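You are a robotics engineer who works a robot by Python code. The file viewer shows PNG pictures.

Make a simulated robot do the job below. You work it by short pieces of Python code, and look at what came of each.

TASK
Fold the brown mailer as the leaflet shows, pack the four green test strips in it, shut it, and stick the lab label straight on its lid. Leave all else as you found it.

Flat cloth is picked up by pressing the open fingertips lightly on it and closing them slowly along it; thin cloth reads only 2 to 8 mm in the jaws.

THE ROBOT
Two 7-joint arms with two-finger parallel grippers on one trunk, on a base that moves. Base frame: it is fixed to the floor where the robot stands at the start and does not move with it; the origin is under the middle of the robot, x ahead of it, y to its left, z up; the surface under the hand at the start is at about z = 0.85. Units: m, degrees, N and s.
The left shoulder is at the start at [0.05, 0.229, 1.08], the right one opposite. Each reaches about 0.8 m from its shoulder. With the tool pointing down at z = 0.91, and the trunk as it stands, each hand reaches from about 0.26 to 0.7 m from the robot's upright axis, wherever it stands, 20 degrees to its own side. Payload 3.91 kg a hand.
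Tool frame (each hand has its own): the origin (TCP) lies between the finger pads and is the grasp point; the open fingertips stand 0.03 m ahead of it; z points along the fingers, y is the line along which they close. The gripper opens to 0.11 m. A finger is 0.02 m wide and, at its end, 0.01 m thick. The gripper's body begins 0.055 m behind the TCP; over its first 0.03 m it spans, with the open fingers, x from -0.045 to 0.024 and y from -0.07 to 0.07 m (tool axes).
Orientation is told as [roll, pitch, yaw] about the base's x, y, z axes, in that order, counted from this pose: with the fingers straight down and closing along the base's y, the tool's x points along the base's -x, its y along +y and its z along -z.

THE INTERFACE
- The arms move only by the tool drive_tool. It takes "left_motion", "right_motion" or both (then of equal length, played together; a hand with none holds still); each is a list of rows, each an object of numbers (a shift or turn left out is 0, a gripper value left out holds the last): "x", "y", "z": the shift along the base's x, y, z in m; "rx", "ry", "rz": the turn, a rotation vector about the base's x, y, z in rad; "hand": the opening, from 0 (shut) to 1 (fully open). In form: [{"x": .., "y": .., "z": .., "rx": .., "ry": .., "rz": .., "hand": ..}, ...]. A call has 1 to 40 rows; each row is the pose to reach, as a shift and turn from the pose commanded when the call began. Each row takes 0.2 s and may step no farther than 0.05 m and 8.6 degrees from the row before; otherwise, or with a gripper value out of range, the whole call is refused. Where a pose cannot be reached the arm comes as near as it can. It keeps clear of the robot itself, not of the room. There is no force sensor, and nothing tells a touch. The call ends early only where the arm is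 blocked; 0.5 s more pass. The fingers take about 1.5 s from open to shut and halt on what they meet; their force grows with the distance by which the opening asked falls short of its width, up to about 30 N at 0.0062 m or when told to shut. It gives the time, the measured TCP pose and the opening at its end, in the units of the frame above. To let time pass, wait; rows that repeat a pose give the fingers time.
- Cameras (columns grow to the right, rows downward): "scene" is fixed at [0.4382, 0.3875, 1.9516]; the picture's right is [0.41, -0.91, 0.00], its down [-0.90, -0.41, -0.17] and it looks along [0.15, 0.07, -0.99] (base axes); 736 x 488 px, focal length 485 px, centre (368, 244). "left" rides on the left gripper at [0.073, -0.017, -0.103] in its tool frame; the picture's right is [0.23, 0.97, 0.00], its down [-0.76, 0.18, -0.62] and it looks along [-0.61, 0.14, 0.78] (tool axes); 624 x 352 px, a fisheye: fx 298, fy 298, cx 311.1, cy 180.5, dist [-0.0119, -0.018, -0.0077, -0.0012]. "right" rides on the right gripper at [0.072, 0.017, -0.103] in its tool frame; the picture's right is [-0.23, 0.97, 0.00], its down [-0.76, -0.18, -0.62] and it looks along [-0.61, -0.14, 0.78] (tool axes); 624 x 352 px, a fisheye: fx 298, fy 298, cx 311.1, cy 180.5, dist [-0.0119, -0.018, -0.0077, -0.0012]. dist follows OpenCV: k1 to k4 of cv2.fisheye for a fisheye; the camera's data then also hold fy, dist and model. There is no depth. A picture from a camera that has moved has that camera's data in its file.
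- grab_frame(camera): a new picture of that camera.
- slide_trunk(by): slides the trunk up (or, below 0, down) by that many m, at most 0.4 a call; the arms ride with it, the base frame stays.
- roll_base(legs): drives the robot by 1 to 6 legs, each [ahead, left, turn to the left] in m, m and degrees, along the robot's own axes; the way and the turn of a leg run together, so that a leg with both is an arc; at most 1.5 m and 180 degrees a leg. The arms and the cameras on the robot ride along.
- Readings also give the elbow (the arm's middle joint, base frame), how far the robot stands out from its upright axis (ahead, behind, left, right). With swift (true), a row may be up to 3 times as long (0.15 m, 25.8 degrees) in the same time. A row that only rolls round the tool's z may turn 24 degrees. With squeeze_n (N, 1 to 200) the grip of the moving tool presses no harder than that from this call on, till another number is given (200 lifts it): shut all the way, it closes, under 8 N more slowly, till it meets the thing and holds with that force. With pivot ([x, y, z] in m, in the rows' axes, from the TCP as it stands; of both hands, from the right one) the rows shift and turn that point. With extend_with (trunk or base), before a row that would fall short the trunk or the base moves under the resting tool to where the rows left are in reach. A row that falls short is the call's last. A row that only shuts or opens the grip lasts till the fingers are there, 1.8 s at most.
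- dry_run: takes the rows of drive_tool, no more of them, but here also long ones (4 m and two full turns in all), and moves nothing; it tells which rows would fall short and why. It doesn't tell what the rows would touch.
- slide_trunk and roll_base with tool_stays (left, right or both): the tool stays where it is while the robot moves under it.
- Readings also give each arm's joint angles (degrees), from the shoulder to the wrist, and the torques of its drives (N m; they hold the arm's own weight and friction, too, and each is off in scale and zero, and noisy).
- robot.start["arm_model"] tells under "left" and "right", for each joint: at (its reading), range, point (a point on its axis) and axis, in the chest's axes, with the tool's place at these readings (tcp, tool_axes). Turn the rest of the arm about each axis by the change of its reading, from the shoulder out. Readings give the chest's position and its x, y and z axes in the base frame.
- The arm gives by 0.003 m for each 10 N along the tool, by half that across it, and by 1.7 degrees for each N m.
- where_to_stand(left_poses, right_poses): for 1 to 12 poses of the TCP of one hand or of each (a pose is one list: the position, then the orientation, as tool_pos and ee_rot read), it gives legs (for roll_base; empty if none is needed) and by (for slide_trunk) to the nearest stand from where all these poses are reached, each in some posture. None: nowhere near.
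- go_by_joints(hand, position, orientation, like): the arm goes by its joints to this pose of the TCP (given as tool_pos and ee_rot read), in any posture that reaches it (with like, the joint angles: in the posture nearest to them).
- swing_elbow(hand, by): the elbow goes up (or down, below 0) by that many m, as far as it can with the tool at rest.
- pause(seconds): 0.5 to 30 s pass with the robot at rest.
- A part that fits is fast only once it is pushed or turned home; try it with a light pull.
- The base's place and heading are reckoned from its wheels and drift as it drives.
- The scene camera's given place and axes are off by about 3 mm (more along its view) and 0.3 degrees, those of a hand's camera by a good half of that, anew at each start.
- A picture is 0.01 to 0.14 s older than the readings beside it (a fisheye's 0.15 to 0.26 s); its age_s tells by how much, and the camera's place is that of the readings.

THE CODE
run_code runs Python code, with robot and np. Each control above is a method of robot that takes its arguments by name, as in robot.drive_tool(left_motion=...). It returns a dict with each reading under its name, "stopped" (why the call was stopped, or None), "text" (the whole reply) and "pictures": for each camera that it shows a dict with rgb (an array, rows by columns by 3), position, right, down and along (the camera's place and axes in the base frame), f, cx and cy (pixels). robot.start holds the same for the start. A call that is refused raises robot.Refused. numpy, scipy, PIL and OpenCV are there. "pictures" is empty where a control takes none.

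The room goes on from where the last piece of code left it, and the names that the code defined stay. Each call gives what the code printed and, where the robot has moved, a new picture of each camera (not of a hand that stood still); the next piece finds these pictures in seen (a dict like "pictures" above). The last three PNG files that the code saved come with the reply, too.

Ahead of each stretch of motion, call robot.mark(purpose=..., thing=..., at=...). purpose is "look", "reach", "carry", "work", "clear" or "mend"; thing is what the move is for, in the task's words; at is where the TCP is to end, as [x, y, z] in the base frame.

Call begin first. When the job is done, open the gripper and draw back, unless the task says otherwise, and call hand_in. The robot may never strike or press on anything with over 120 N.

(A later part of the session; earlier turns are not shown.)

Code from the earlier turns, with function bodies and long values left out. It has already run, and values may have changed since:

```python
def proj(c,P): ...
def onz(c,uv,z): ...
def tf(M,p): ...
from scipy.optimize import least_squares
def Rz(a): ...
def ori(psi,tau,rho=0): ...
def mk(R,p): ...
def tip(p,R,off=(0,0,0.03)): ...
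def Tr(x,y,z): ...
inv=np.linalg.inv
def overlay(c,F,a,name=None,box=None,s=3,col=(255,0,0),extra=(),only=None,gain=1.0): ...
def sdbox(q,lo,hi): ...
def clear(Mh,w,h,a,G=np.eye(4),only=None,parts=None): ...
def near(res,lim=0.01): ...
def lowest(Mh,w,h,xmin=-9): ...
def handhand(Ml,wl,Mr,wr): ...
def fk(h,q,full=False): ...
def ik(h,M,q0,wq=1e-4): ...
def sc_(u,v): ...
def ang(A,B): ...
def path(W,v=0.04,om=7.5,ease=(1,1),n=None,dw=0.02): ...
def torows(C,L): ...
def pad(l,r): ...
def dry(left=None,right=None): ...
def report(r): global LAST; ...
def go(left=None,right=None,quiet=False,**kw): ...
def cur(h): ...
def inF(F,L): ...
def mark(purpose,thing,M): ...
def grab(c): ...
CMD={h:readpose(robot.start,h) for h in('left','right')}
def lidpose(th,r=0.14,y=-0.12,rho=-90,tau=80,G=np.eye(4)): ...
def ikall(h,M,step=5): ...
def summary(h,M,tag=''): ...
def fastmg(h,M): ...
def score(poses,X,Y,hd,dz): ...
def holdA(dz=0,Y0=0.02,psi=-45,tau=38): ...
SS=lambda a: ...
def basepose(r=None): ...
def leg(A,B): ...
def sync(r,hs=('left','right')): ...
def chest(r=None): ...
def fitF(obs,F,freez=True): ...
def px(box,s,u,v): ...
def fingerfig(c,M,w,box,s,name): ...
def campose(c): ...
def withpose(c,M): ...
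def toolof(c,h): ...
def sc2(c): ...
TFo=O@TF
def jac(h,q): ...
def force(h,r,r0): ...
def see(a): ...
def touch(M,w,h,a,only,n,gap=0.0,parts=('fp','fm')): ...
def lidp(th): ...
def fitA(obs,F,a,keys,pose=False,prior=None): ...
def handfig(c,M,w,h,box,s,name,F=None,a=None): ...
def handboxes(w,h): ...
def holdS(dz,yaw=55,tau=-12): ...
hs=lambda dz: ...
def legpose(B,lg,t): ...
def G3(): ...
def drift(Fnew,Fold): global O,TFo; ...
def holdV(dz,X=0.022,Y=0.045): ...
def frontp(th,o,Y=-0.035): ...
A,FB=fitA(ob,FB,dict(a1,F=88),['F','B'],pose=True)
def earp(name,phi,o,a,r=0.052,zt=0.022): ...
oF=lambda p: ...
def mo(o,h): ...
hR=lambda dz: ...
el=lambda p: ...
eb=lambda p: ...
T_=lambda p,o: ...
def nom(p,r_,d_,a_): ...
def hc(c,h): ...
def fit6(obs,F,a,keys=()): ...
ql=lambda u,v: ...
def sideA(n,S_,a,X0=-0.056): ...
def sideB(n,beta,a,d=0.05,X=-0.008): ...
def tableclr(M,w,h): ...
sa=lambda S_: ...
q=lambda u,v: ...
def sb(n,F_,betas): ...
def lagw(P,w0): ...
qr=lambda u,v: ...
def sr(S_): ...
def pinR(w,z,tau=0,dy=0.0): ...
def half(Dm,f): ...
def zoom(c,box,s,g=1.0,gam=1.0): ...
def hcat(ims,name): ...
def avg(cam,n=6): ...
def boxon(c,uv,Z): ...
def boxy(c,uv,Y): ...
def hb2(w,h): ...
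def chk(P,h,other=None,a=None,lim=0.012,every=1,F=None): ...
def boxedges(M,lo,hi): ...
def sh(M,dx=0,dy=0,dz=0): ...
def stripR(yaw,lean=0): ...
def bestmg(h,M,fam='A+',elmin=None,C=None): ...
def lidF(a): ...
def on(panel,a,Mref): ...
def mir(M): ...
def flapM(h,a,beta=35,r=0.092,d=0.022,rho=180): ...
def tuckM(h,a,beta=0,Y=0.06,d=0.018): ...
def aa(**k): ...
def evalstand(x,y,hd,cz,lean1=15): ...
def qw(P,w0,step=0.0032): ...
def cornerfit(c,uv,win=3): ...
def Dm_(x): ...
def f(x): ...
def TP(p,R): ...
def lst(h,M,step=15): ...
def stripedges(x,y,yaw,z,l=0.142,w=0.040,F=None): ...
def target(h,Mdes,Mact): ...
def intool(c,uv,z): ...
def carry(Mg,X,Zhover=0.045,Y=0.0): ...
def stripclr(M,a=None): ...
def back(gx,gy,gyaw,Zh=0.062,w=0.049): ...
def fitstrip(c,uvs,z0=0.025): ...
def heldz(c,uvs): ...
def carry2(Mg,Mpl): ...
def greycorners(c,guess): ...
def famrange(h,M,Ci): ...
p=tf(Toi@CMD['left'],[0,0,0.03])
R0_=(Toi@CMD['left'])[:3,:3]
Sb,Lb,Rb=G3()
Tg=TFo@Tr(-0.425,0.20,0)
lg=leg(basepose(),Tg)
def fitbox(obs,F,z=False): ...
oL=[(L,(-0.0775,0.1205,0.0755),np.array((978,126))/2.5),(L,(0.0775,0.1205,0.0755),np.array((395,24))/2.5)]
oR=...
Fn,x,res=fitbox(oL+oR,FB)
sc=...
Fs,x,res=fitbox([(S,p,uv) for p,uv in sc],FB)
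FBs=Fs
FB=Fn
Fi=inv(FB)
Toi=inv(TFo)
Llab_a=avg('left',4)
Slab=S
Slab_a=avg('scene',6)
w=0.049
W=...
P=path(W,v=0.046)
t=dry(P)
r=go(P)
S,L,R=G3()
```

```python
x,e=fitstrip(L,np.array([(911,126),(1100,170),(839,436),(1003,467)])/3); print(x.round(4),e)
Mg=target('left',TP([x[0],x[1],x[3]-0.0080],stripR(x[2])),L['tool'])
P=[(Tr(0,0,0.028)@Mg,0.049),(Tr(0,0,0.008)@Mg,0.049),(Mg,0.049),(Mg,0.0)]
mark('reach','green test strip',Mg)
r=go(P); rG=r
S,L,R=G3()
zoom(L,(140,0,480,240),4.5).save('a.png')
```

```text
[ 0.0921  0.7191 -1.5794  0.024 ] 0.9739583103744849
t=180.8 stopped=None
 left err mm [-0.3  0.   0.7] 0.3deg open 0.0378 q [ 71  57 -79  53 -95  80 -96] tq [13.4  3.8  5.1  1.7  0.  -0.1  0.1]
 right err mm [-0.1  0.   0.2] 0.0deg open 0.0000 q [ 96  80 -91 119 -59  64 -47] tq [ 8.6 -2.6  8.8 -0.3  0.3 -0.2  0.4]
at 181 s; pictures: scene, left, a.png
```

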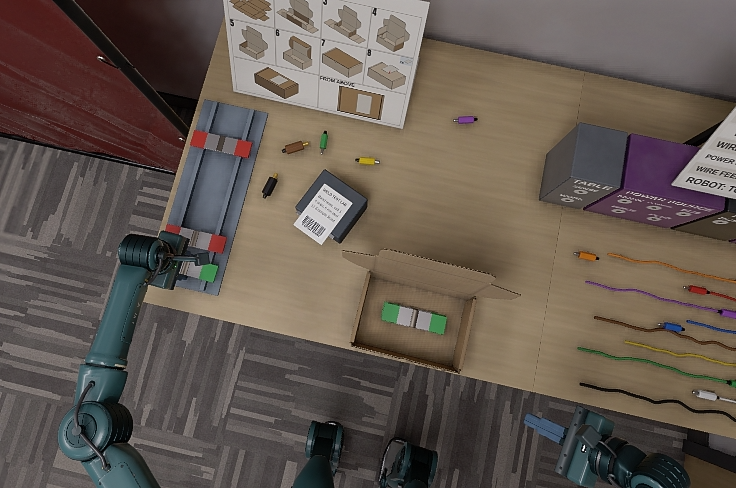

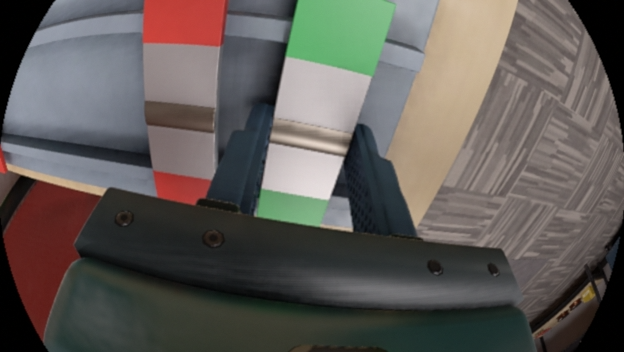

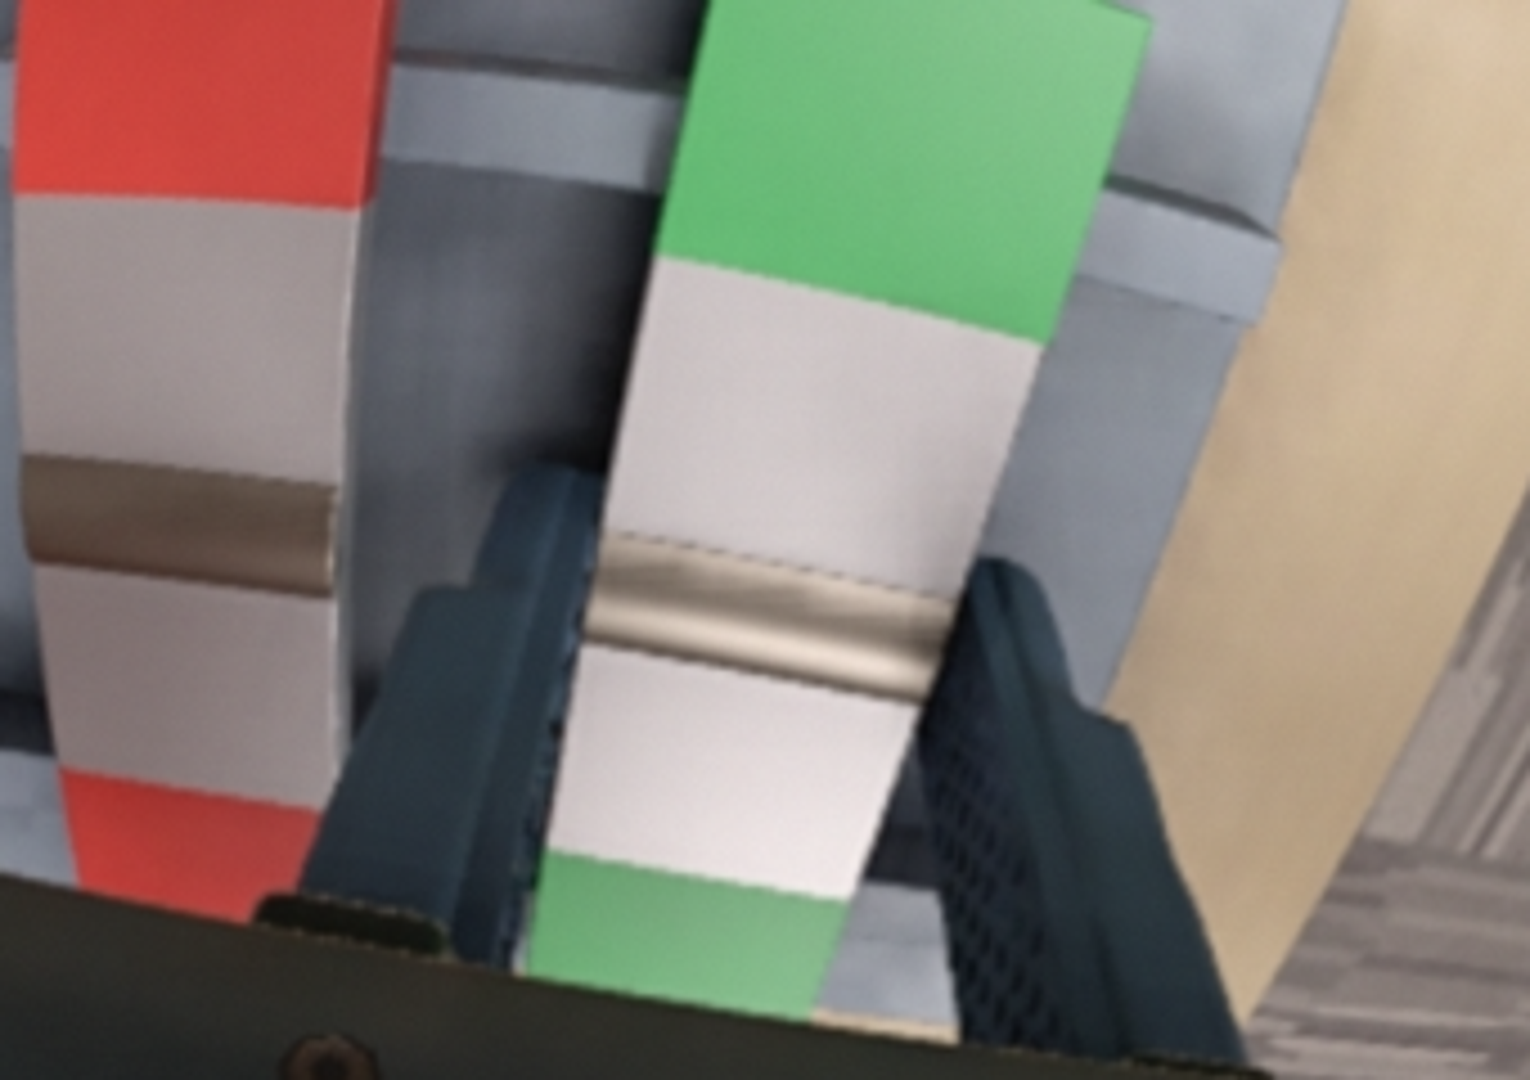

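```python
hz=heldz(L,[(140+u/4.5,v/4.5) for u,v in [(659,256),(1045,345),(546,848),(848,903)]]); print(hz.round(4))
cs=[tf(Fi,onz(Slab,(330+u/7,240+v/7),FB[2,3]+0.0205)) for u,v in [(487,466),(712,514),(467,582),(692,636)]]; cst=np.mean(cs,0); print('stack',cst.round(4))
Mh=FB@tip([cst[0],cst[1],0.042],stripR(0)); q=tf(Toi@Mh,[0,0,0.03]); R1=(Toi@Mh)[:3,:3]; Mg=CMD['left']
W=[(Mg,0.0),(Tr(0,0,0.028)@Mg,0.0),(TP([0.086,0.64,0.095],R1),0.0),(TP([0.082,0.42,0.12],R1),0.0),(TP([q[0]-0.005,q[1]+0.03,0.108],R1),0.0),(TP([q[0]-0.001,q[1],0.07],R1),0.0),(Mh,0.0)]
P=path(W,v=0.045)
print(min(stripclr(M)[0] for M,_ in P),[near(clear(Fi@M,0.04,'left',A),0.018) for M,_ in P if near(clear(Fi@M,0.04,'left',A),0.018)])
t=dry(P); print(t); assert t.startswith('every')
mark('carry','green test strip',Mh)
r=go(P)
S,L,R=G3()
print((Fi@L['tool']).round(4))
overlay(L,FB,A,'a.png',None,3,only=['base','front','back','inL','topL','lid'],gain=1.3,extra=stripedges(cst[0],cst[1],0,0.0205,0.14,0.0375,F=FB))
```

```text
[ 0.0014 -0.      0.0205]
stack [ 0.0074 -0.0042  0.0205]
0.0362 []
every row is in reach
t=184.5 stopped=None
 left err mm [-1.5 -1.3 -0.1] 0.2deg open 0.0378 q [  78    7  -86   66 -102   87  -31] tq [17.6 -0.4  6.1  2.2 -0.1 -0.   0. ]
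 right err mm [0.  0.1 0.2] 0.0deg open 0.0000 q [ 96  80 -91 119 -59  64 -47] tq [ 8.2 -2.1  8.8 -0.9  0.3 -0.2  0.4]
[[-0.0026 -1.      0.0031  0.0063]
 [-1.      0.0026 -0.0008 -0.0054]
 [ 0.0008 -0.0032 -1.0001  0.0739]
 [ 0.      0.      0.      1.    ]]
at 184 s; pictures: scene, left, a.png
```

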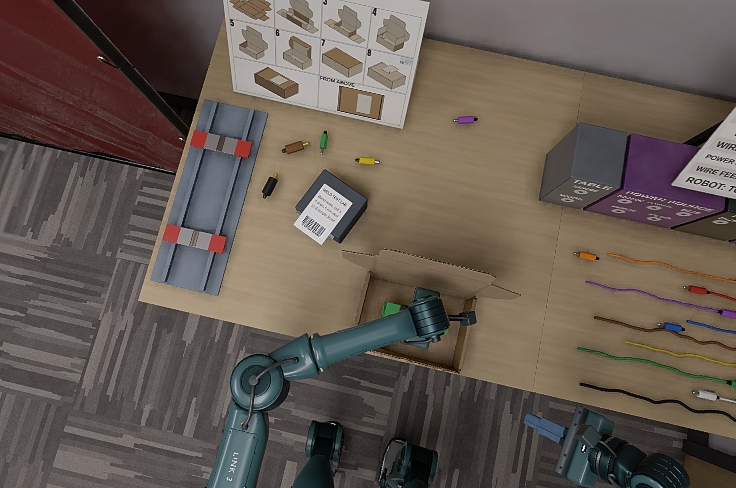

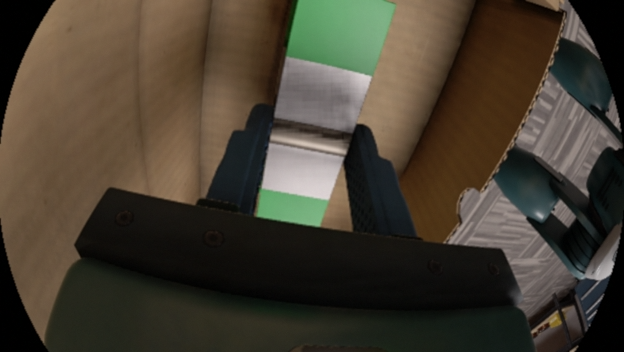

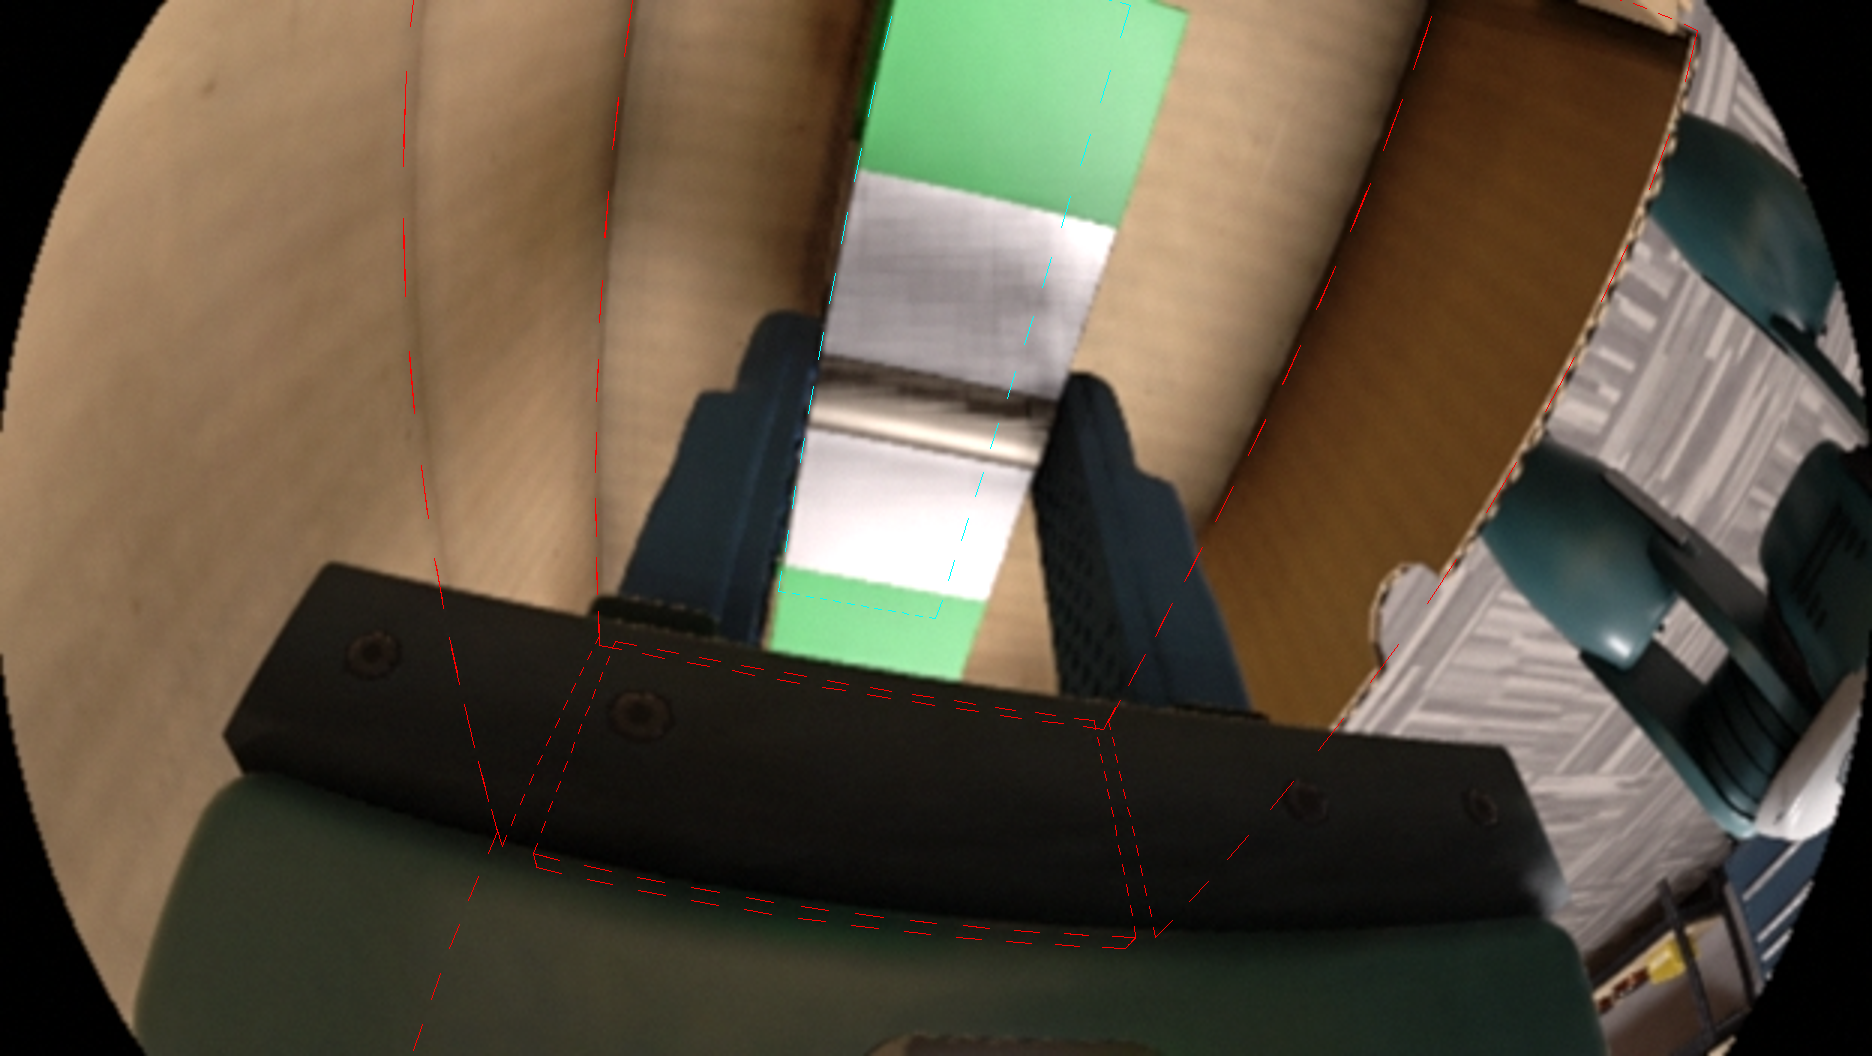

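```python
M0=CMD['left'].copy(); Mpl=sh(M0,0.0015,0.0,-0.0235)
P=[(Tr(0,0,0.007)@Mpl,0.0),(Mpl,0.0),(Mpl,0.052)]
mark('carry','green test strip',Mpl)
r=go(P)
S,L,R=G3()
print((Fi@L['tool']).round(4))
overlay(L,FB,A,'a.png',None,3,only=['base','front','back','inL','topL','lid','inR','topR'],gain=1.3)
```

```text
t=185.7 stopped=None
 left err mm [-1.4 -0.7  0.2] 0.1deg open 0.0517 q [  77    6  -88   64 -103   85  -32] tq [16.6 -0.4  5.4  2.2 -0.1  0.   0.1]
 right err mm [-0.2  0.   0.1] 0.0deg open 0.0000 q [ 96  80 -91 119 -59  64 -47] tq [ 8.8 -3.1  8.9 -0.6  0.3 -0.2  0.4]
[[-0.0007 -1.0001  0.0023  0.009 ]
 [-1.      0.0007 -0.0003 -0.0041]
 [ 0.0004 -0.0024 -1.      0.0498]
 [ 0.      0.      0.      1.    ]]
at 186 s; pictures: scene, left, a.png
```

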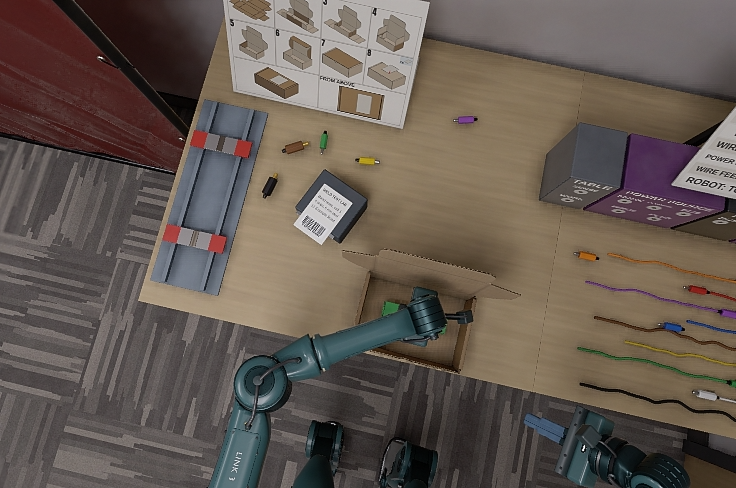

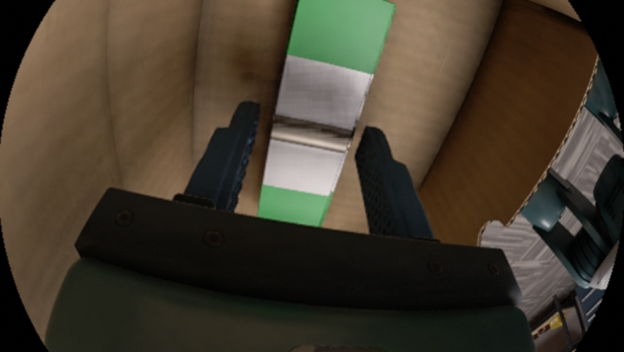

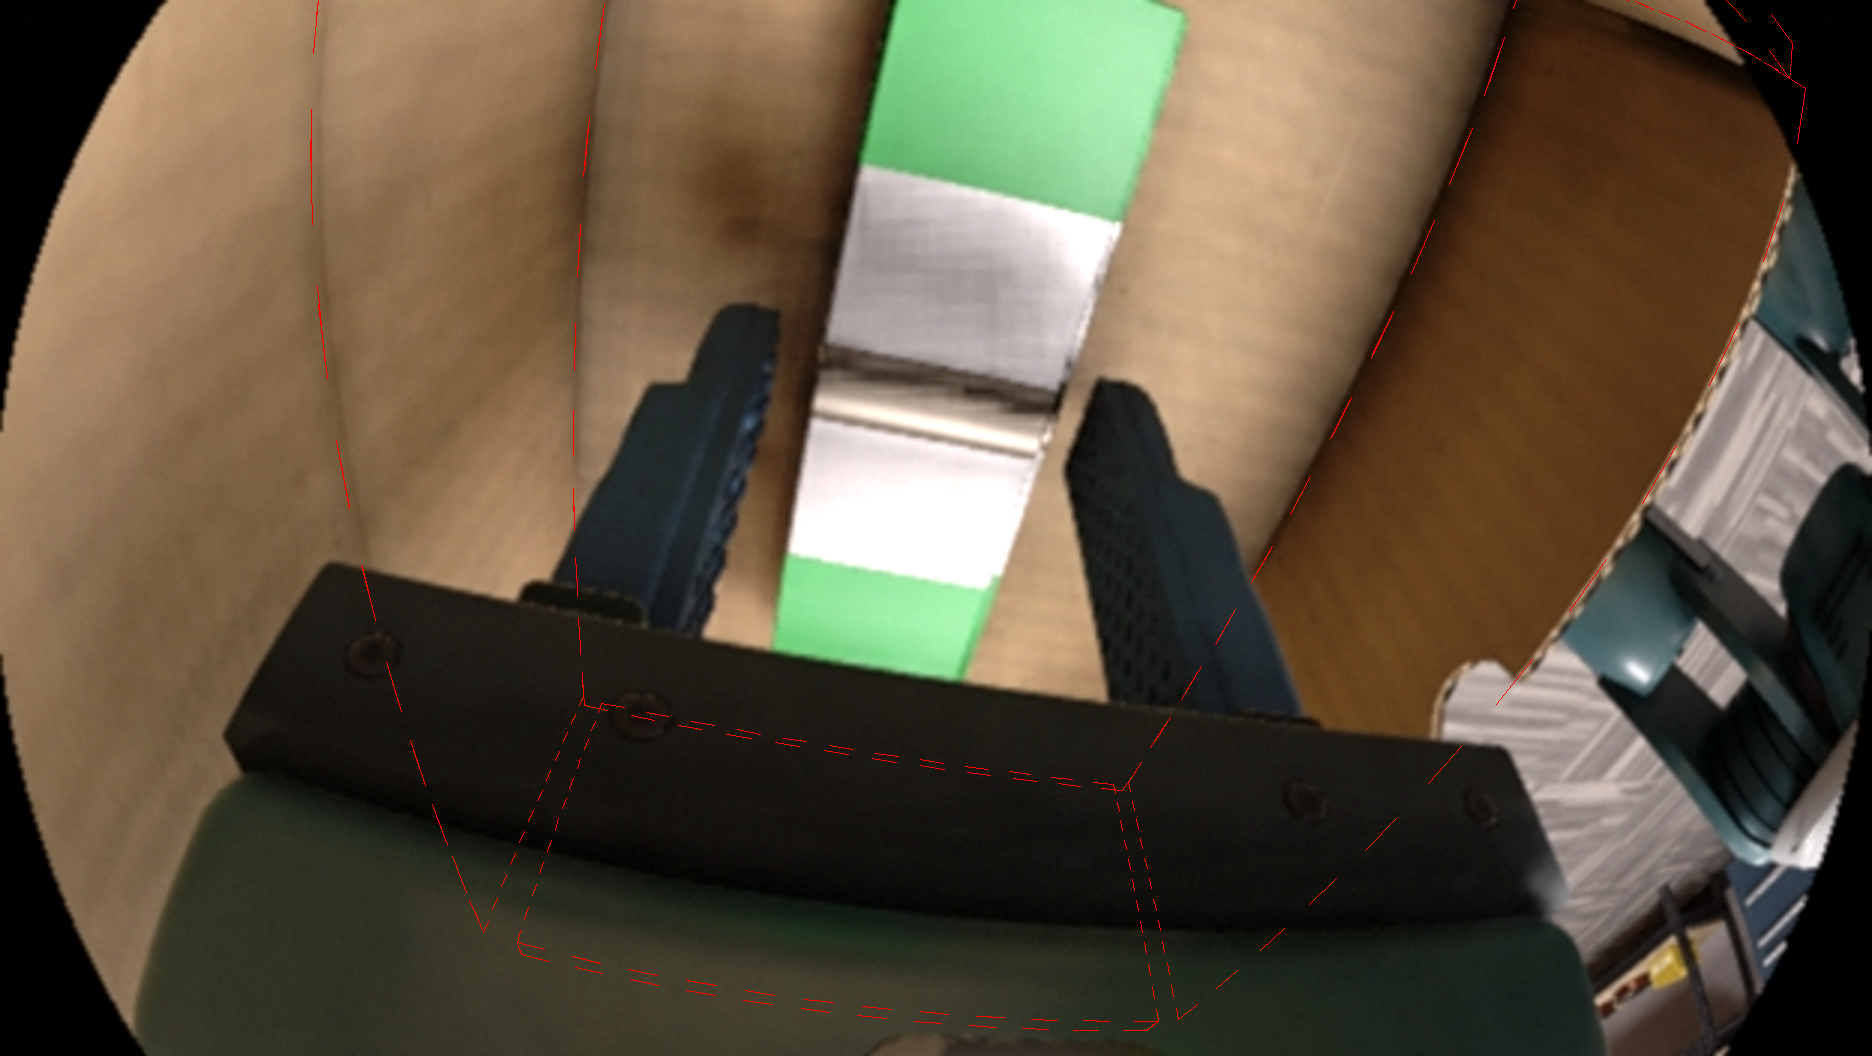

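```python
u7=lambda u,v:(330+u/7,240+v/7)
obs=[(Slab,'dL',(0.269,0.173),u7(85,75)),(Slab,'dL',(0.218,0.173),u7(90,118)),(Slab,'dR',(0.269,-0.173),u7(1338,382)),(Slab,'dR',(0.218,-0.173),u7(1272,418)),(Slab,'dL',(0.295,0.107),u7(325,108)),(Slab,'dR',(0.295,-0.107),u7(1122,308)),(Slab,'tuck',(0.369,0.083),u7(385,63)),(Slab,'tuck',(0.369,-0.083),u7(1125,238))]
A.update(B=86.5,H=0,K=0,DL=0,DR=0)
out=fitA(obs,FB,A,['H','K','DL','DR']); print(out)
```

```text
{'H': -1.9, 'K': 2.2, 'DL': -1.3, 'DR': 3.0} [] res [0.9 0.8 0.8 0.7 1.1 1.4 5.7 3.7]
({'B': 86.5, 'H': np.float64(-1.9462940799094697), 'DR': np.float64(3.0251111195153997), 'F': 87, 'eFR': 88, 'eBR': 88, 'eFL': 90, 'eBL': 89, 'SL': 90, 'TL': 90, 'IL': 90, 'SR': 90, 'TR': 90, 'IR': 90, 'K': np.float64(2.1945907481527933), 'DL': np.float64(-1.2978076374169325)}, array([[ 0.9828, -0.1848,  0.    ,  0.4779],
       [ 0.1848,  0.9828,  0.    ,  0.3081],
       [ 0.    ,  0.    ,  1.    ,  0.8508],
       [ 0.    ,  0.    ,  0.    ,  1.    ]]))
at 186 s; pictures: none, as the robot has not moved
```

```python
A.update(B=86.5,H=-1.3,K=1,DL=-0.5,DR=2)
def ab(**k):
    a=dict(A); a.update(k); return a
BETA,RT,DT=48,0.083,0.041
def fl(h,a,back=0.0): return flapM(h,a,BETA,RT,DT)@Tr(0,0,-back)
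for dd in (138,142,146): print(dd,near(clear(fl('left',ab(DL=dd)),0.003,'left',ab(DL=dd)),0.02))
preL=FB@fl('left',A,0.052); preR=FB@fl('right',A,0.052)
print(tf(Fi@preL,[0,0,0.03]).round(3),tf(Fi@preR,[0,0,0.03]).round(3))
M0=CMD['left']; w0=0.052
WL=[(M0,w0),(sh(M0,-0.003,0.002,0.04),w0),(FB@tip([-0.002,0.03,0.105],ori(-90,3,180)),w0),(FB@tip([0.008,0.15,0.165],ori(-90,25,180)),0.04),(FB@tip([0.05,0.205,0.195],ori(-90,43,180)),0.03),(preL,0.03)]
PL=qw(path(WL,v=0.042),w0)
WR=[cur('right'),(FB@tip([-0.02,-0.225,0.20],ori(86,44,180)),0.015),(FB@tip([0.055,-0.208,0.197],ori(90,47,180)),0.03),(preR,0.03)]
PR=qw(path(WR,n=len(PL)),0.0)
chk(PL,'left',lim=0.018); chk(PR,'right',lim=0.018,other=PL,every=2)
print(dry(PL,PR))
rot=[(FB@fl('left',ab(DL=d)),0.03) for d in np.arange(0,143,14.2)]
print(robot.dry_run(left_motion=torows(CMD['left'],PL+rot))['text'])
rot=[(FB@fl('right',ab(DR=d)),0.03) for d in np.arange(0,143,14.2)]
print(robot.dry_run(left_motion=torows(CMD['left'],PL+[PL[-1]]*len(rot)),right_motion=torows(CMD['right'],PR+rot))['text'])
```

```text
138 {'rm/dL': 0.5, 'fm/dL': 0.5, 'fp/dL': 0.5, 'rp/dL': 0.5, 'fp/lid': 13.4, 'body/tuck': 14.0, 'body/lid': 16.1}
142 {'rm/dL': 0.5, 'fm/dL': 0.5, 'fp/dL': 0.5, 'rp/dL': 0.5, 'body/tuck': 6.8, 'body/lid': 9.6, 'fp/lid': 11.1, 'rp/lid': 17.6}
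146 {'body/tuck': -0.2, 'rm/dL': 0.5, 'fm/dL': 0.5, 'fp/dL': 0.5, 'rp/dL': 0.5, 'body/lid': 2.9, 'fp/lid': 8.7, 'rp/lid': 14.1, 'fm/lid': 19.4}
[0.092 0.187 0.192] [ 0.088 -0.187  0.192]
 0 tip [ 0.008 -0.004  0.039] w 0.052 {'body/lid': 17.2} mg 29
 1 tip [0.003 0.005 0.077] w 0.052 {} mg 32
 2 tip [-0.002  0.031  0.106] w 0.052 {} mg 35
 3 tip [-0.002  0.063  0.127] w 0.052 {} mg 38
 4 tip [0.001 0.098 0.143] w 0.047 {} mg 43
 5 tip [0.005 0.132 0.157] w 0.042 {} mg 38
 6 tip [0.012 0.163 0.171] w 0.038 {} mg 40
 7 tip [0.027 0.19  0.185] w 0.034 {} mg 41
 8 tip [0.047 0.205 0.195] w 0.030 {} mg 39
 9 tip [0.076 0.195 0.194] w 0.030 {'fm/dL': 16.1} mg 34
10 tip [0.092 0.187 0.192] w 0.030 {'fm/dL': 16.8, 'fp/dL': 16.8} mg 22
 0 tip [-0.113 -0.226  0.198] w 0.000 {} mg 28 hh (0.1591, 'cam/fp')
 2 tip [-0.068 -0.227  0.199] w 0.004 {} mg 40 hh (0.1693, 'cam/fp')
 4 tip [-0.023 -0.225  0.2  ] w 0.015 {} mg 44 hh (0.2599, 'cam/fp')
 6 tip [ 0.022 -0.219  0.199] w 0.025 {} mg 44 hh (0.3622, 'cam/fm')
 8 tip [ 0.064 -0.203  0.196] w 0.030 {} mg 38 hh (0.3947, 'fp/fm')
10 tip [ 0.088 -0.187  0.192] w 0.030 {'fp/dR': 16.8, 'fm/dR': 16.8} mg 33 hh (0.3592, 'fp/fm')
every row is in reach
every row is in reach
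every row is in reach
at 186 s; pictures: scene
```

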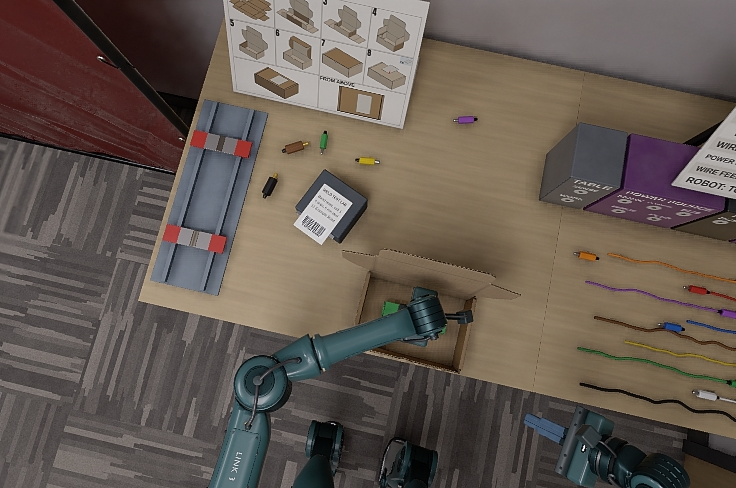

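```python
preL=FB@fl('left',A,0.056); preR=FB@fl('right',A,0.056)
WL=[(M0,w0),(sh(M0,-0.003,0.002,0.04),w0),(FB@tip([-0.002,0.03,0.105],ori(-90,3,180)),w0),(FB@tip([0.008,0.155,0.165],ori(-90,25,180)),0.04),(FB@tip([0.055,0.212,0.195],ori(-90,43,180)),0.03),(preL,0.03)]
PL=qw(path(WL,v=0.038),w0)
WR=[cur('right'),(FB@tip([-0.02,-0.225,0.20],ori(86,44,180)),0.015),(FB@tip([0.058,-0.210,0.198],ori(90,47,180)),0.03),(preR,0.03)]
PR=qw(path(WR,n=len(PL)),0.0)
mark('reach','brown mailer, dust flaps',FB@fl('left',A))
r=go(PL,PR)
S,L,R=G3()
print((Fi@L['tool']).round(4)); print((Fi@R['tool']).round(4))
overlay(L,FB,A,'a.png',None,2.5,only=['dL','lid','tuck','outL','back'],gain=1.2)
overlay(R,FB,A,'b.png',None,2.5,only=['dR','lid','tuck','outR','back'],gain=1.2)
```

```text
t=189.0 stopped=None
 left err mm [-0.4 -1.4  1.2] 0.4deg open 0.0296 q [ 80  29 -60  38 -66  95 -78] tq [17.9  1.3  4.1  3.5  0.6 -0.   0.1]
 right err mm [ 0.6 -1.8  0.5] 0.2deg open 0.0303 q [ 88  35 -86  47 -46  84 -76] tq [17.6 -0.7  7.4  0.5  0.6  0.   0.4]
[[ 0.0552 -0.9967 -0.0614  0.0929]
 [-0.6645  0.0092 -0.7473  0.2114]
 [ 0.7451  0.0821 -0.6617  0.216 ]
 [ 0.      0.      0.      1.    ]]
[[ 0.0837  0.996  -0.0306  0.0902]
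 [ 0.6708 -0.0337  0.7409 -0.2123]
 [ 0.7369 -0.0825 -0.6709  0.2138]
 [ 0.      0.      0.      1.    ]]
at 189 s; pictures: scene, right, left, a.png, b.png
```

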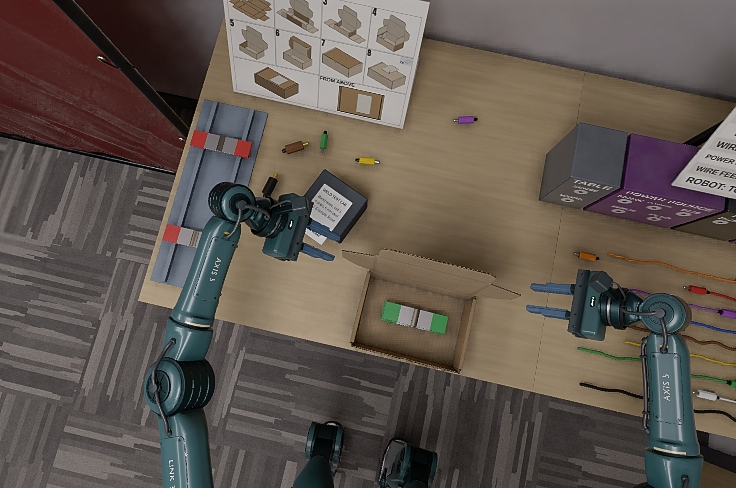

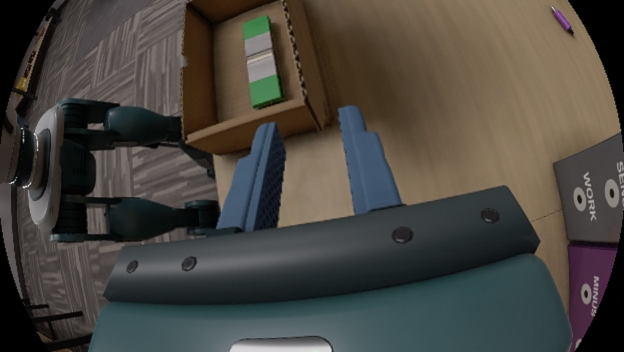

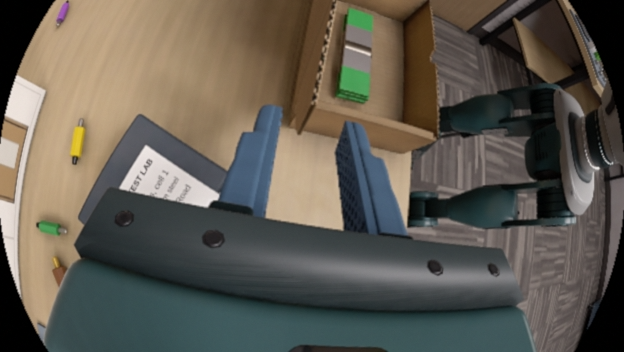

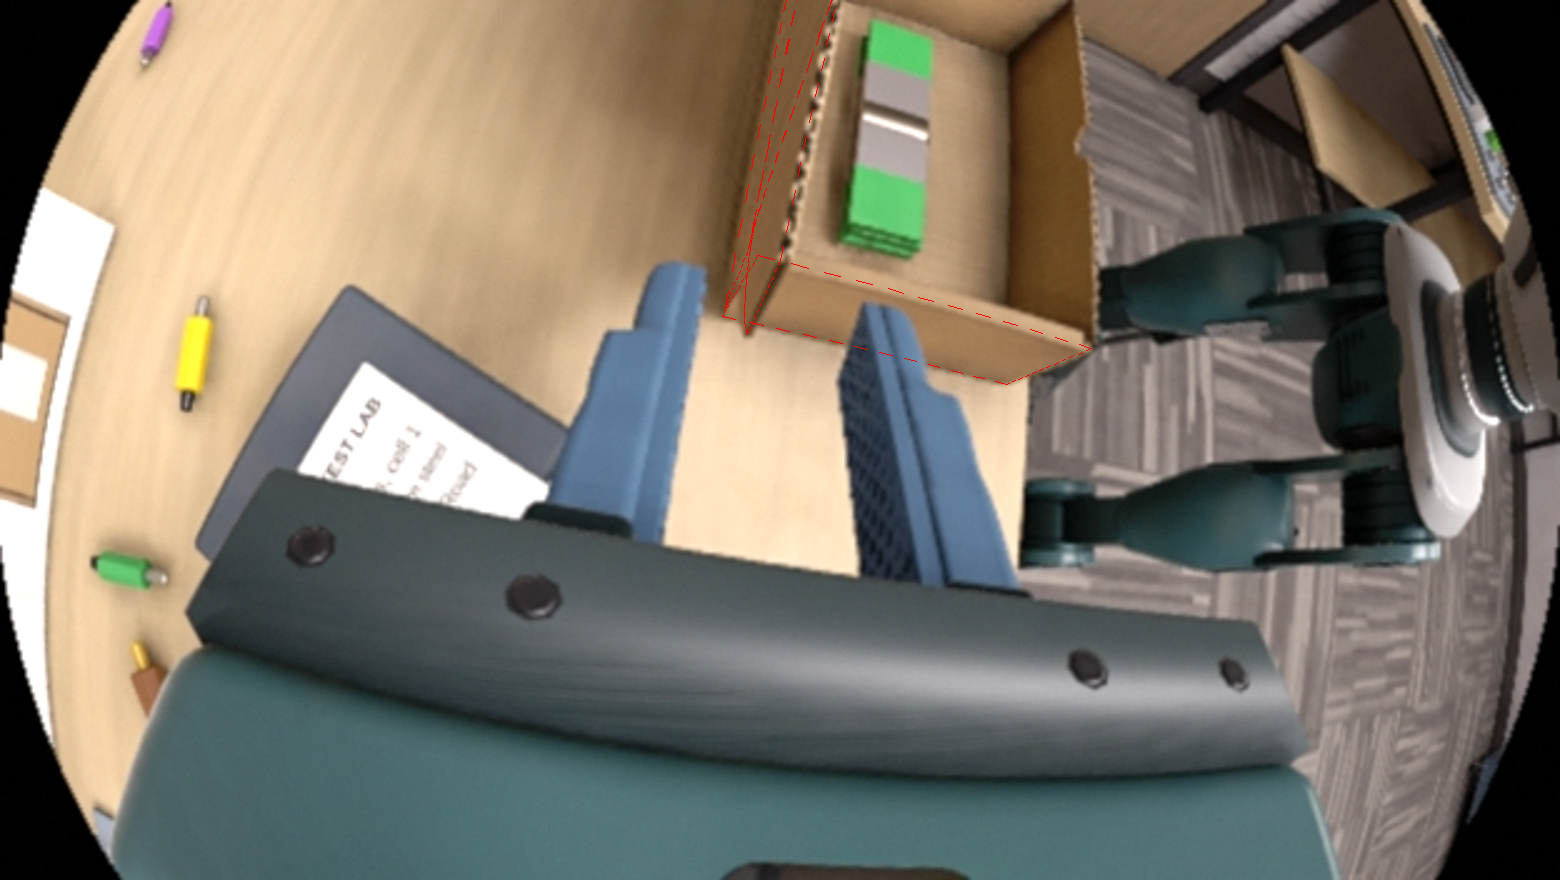

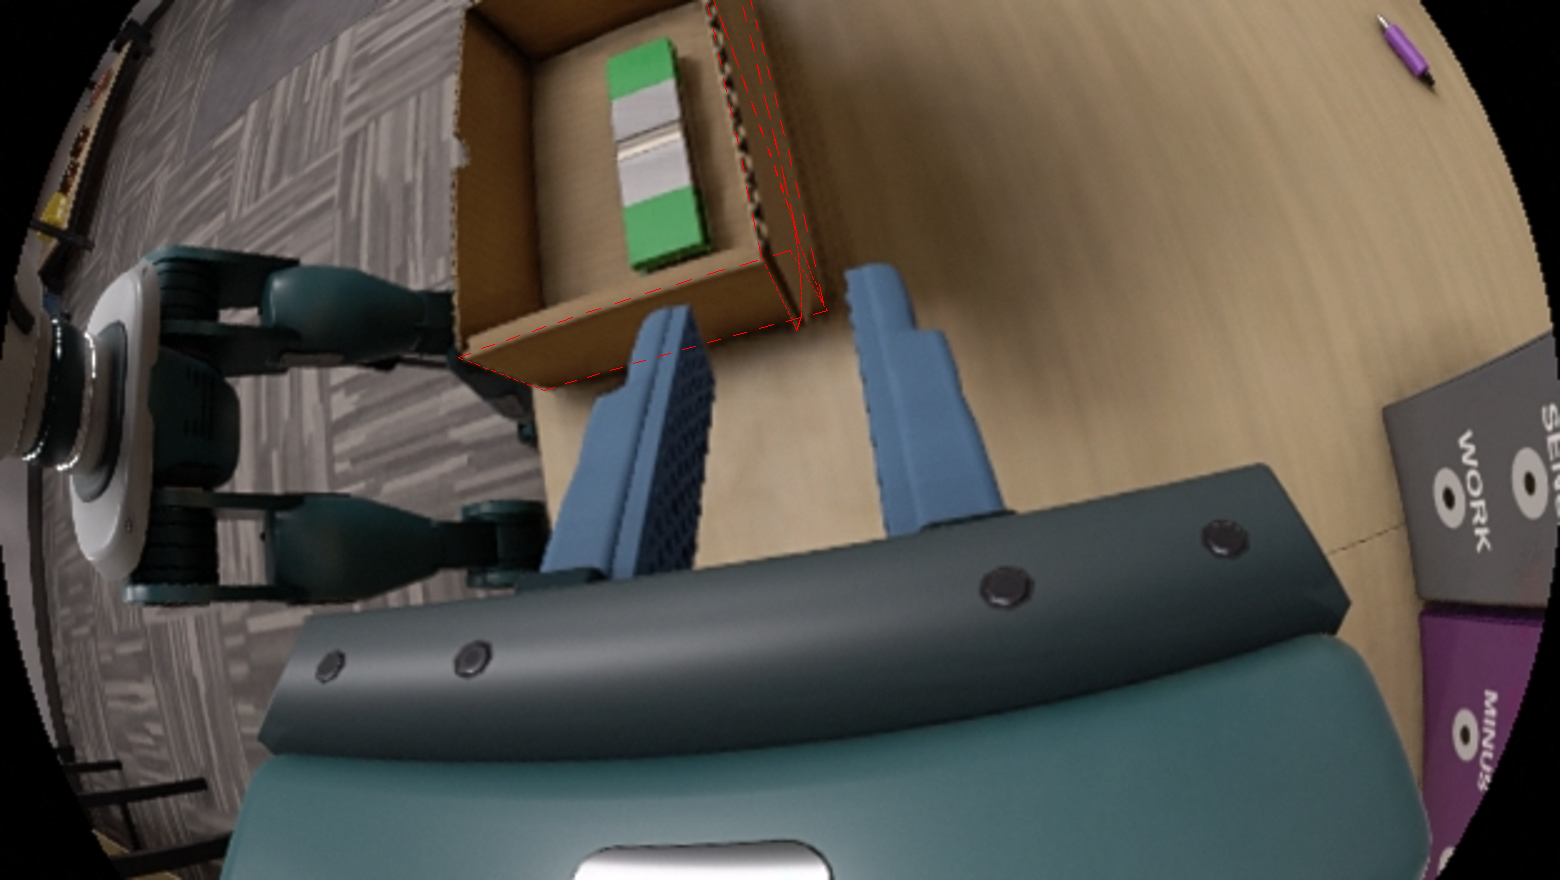

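```python
PL=[(FB@fl('left',A,b),w) for b,w in ((0.036,0.03),(0.012,0.022),(0.0,0.014),(0.0,0.0))]
PR=[(FB@fl('right',A,b),w) for b,w in ((0.036,0.03),(0.012,0.022),(0.0,0.014),(0.0,0.007))]
mark('reach','brown mailer, dust flaps',PL[-1][0])
r=go(PL,PR); r00=r
S,L,R=G3()
print((Fi@L['tool']).round(4)); print((Fi@R['tool']).round(4))
hcat([overlay(L,FB,A,None,(160,0,480,260),2.8,only=['dL','lid','tuck','outL','front'],gain=1.2),overlay(R,FB,A,None,(144,0,464,260),2.8,only=['dR','lid','tuck','outR','front'],gain=1.2)],'a.png')
overlay(S,FB,A,'c.png',(270,200,570,400),4.5,only=['dL','dR','lid','tuck'])
```

```text
t=191.1 stopped=None
 left err mm [-2.   0.5 -0.5] 0.4deg open 0.0019 q [ 75  28 -61  45 -67  88 -75] tq [18.3  0.6  4.7  4.2  1.1  0.4  0.2]
 right err mm [ 1.  -1.1 -0.8] 0.3deg open 0.0077 q [ 84  33 -86  50 -47  77 -75] tq [17.8 -1.6  7.8  0.3  0.6  0.   0.4]
[[ 0.0541 -0.9972 -0.0539  0.0894]
 [-0.6654  0.0042 -0.7465  0.1718]
 [ 0.7445  0.0761 -0.6633  0.1793]
 [ 0.      0.      0.      1.    ]]
[[ 0.0834  0.9959 -0.0336  0.0881]
 [ 0.671  -0.0311  0.741  -0.1707]
 [ 0.7369 -0.0844 -0.6708  0.178 ]
 [ 0.      0.      0.      1.    ]]
at 191 s; pictures: scene, right, left, a.png, c.png
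```

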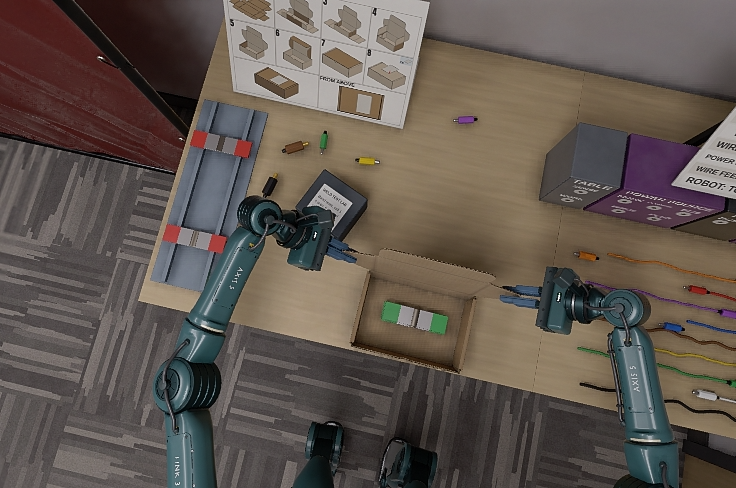

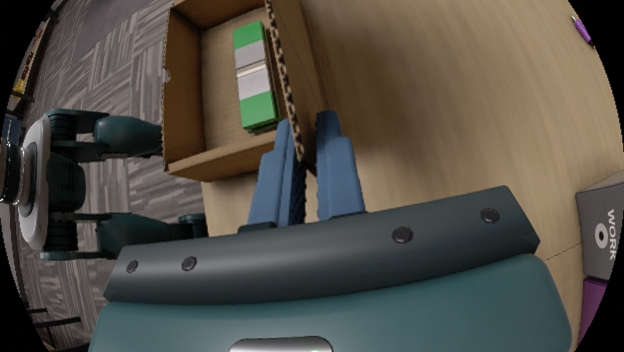

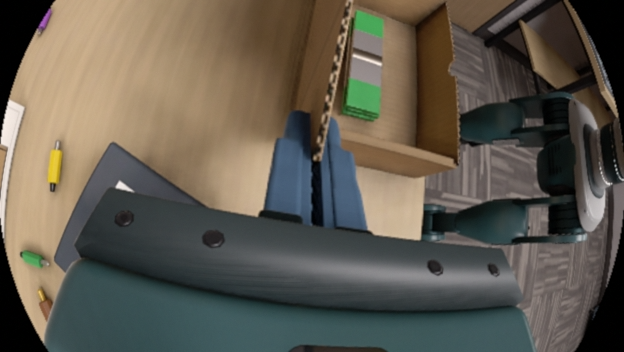

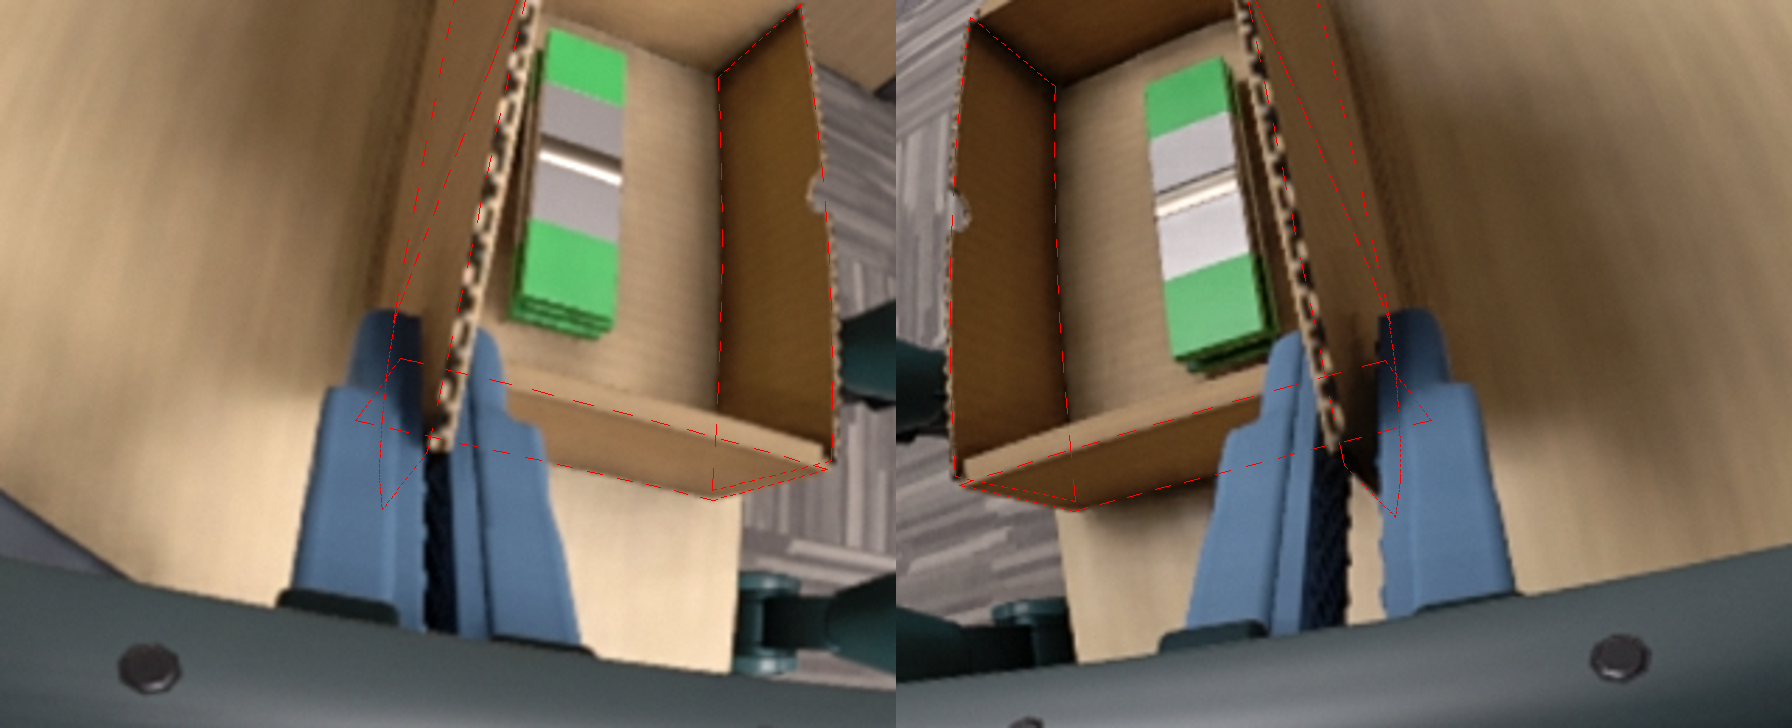

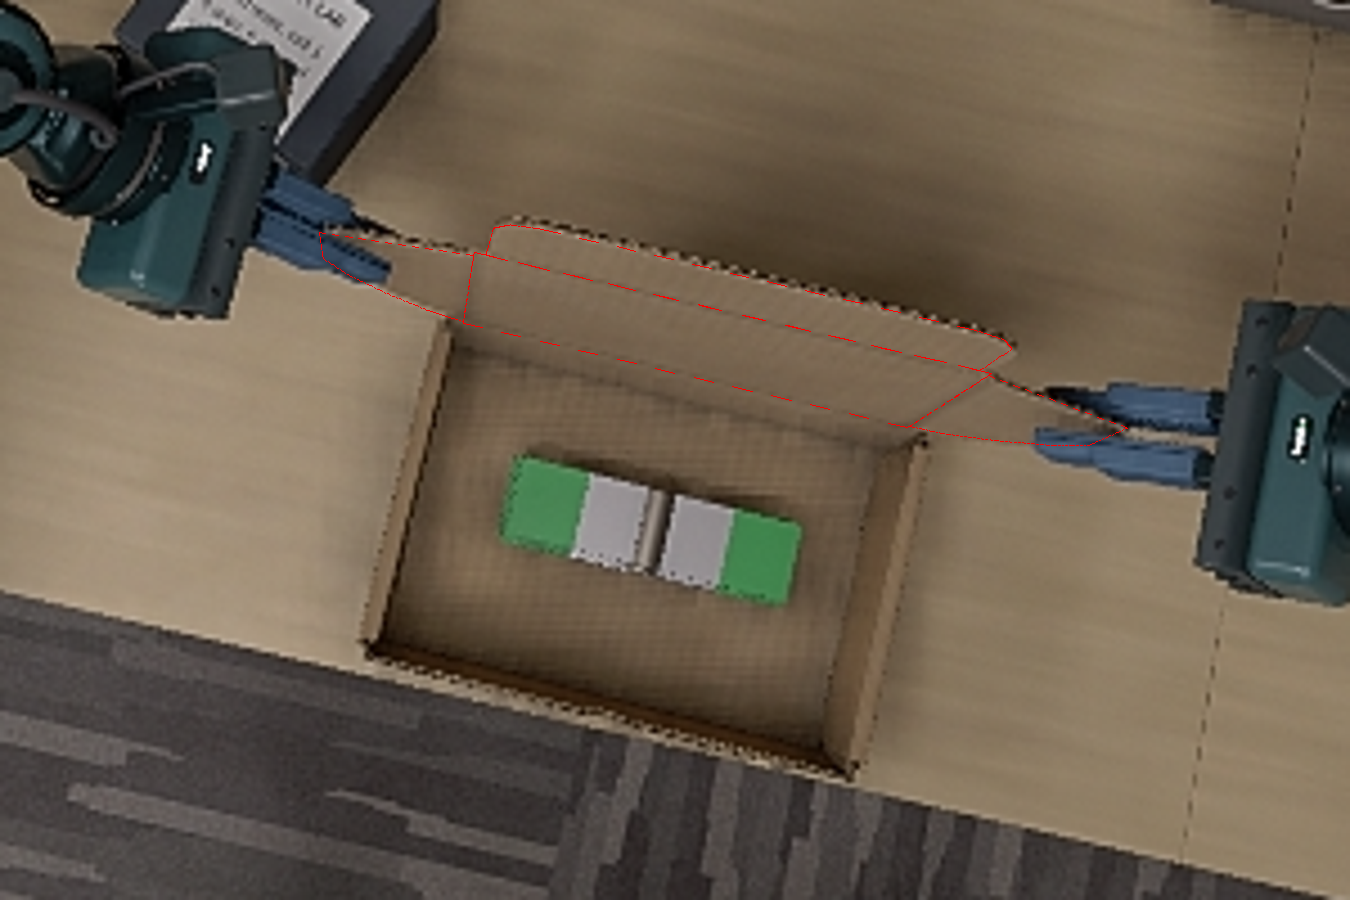

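```python
def arc(f,a0,a1,step=7.8,ease=(1,1)):
    n=int(np.ceil(abs(a1-a0)/step+0.5*ease[0]+0.7*ease[1])); wt=np.ones(n)
    if n>=3:
        if ease[0]: wt[0]=0.5
        if ease[1]: wt[-1]=0.45; wt[-2]=0.85
    return [f(a0+(a1-a0)*u) for u in np.cumsum(wt)/wt.sum()]
P=arc(lambda d:(FB@fl('left',ab(DL=d)),0.0),A['DL'],141)
print(len(P),handhand(Fi@P[-1][0],0.003,Fi@CMD['right'],0.007))
t=dry(P); print(t); assert t.startswith('every')
mark('work','brown mailer, left dust flap',P[-1][0])
r=go(P)
S,L,R=G3()
a1=ab(DL=141)
hcat([overlay(L,FB,a1,None,(100,0,520,260),2.4,only=['dL','lid','tuck','outL','front'],gain=1.2),overlay(R,FB,a1,None,(144,0,464,260),2.4,only=['dR','lid','tuck','outR','front'],gain=1.2)],'a.png')
overlay(S,FB,a1,'c.png',(270,200,570,400),4.5,only=['dL','dR','lid','tuck','outL','outR'])
```

```text
20 (0.1099, 'wrist/body')
every row is in reach
t=195.6 stopped=None
 left err mm [-1.4 -1.9  1.7] 0.5deg open 0.0019 q [  88    2  -93   71 -131  110  111] tq [15.3  0.3  5.2  0.9  0.   0.3  0.2]
 right err mm [ 0.5 -1.2  1.2] 0.2deg open 0.0077 q [ 85  33 -88  50 -46  76 -76] tq [17.9 -1.3  7.9  0.8  0.6  0.   0.4]
at 196 s; pictures: scene, left, a.png, c.png
```

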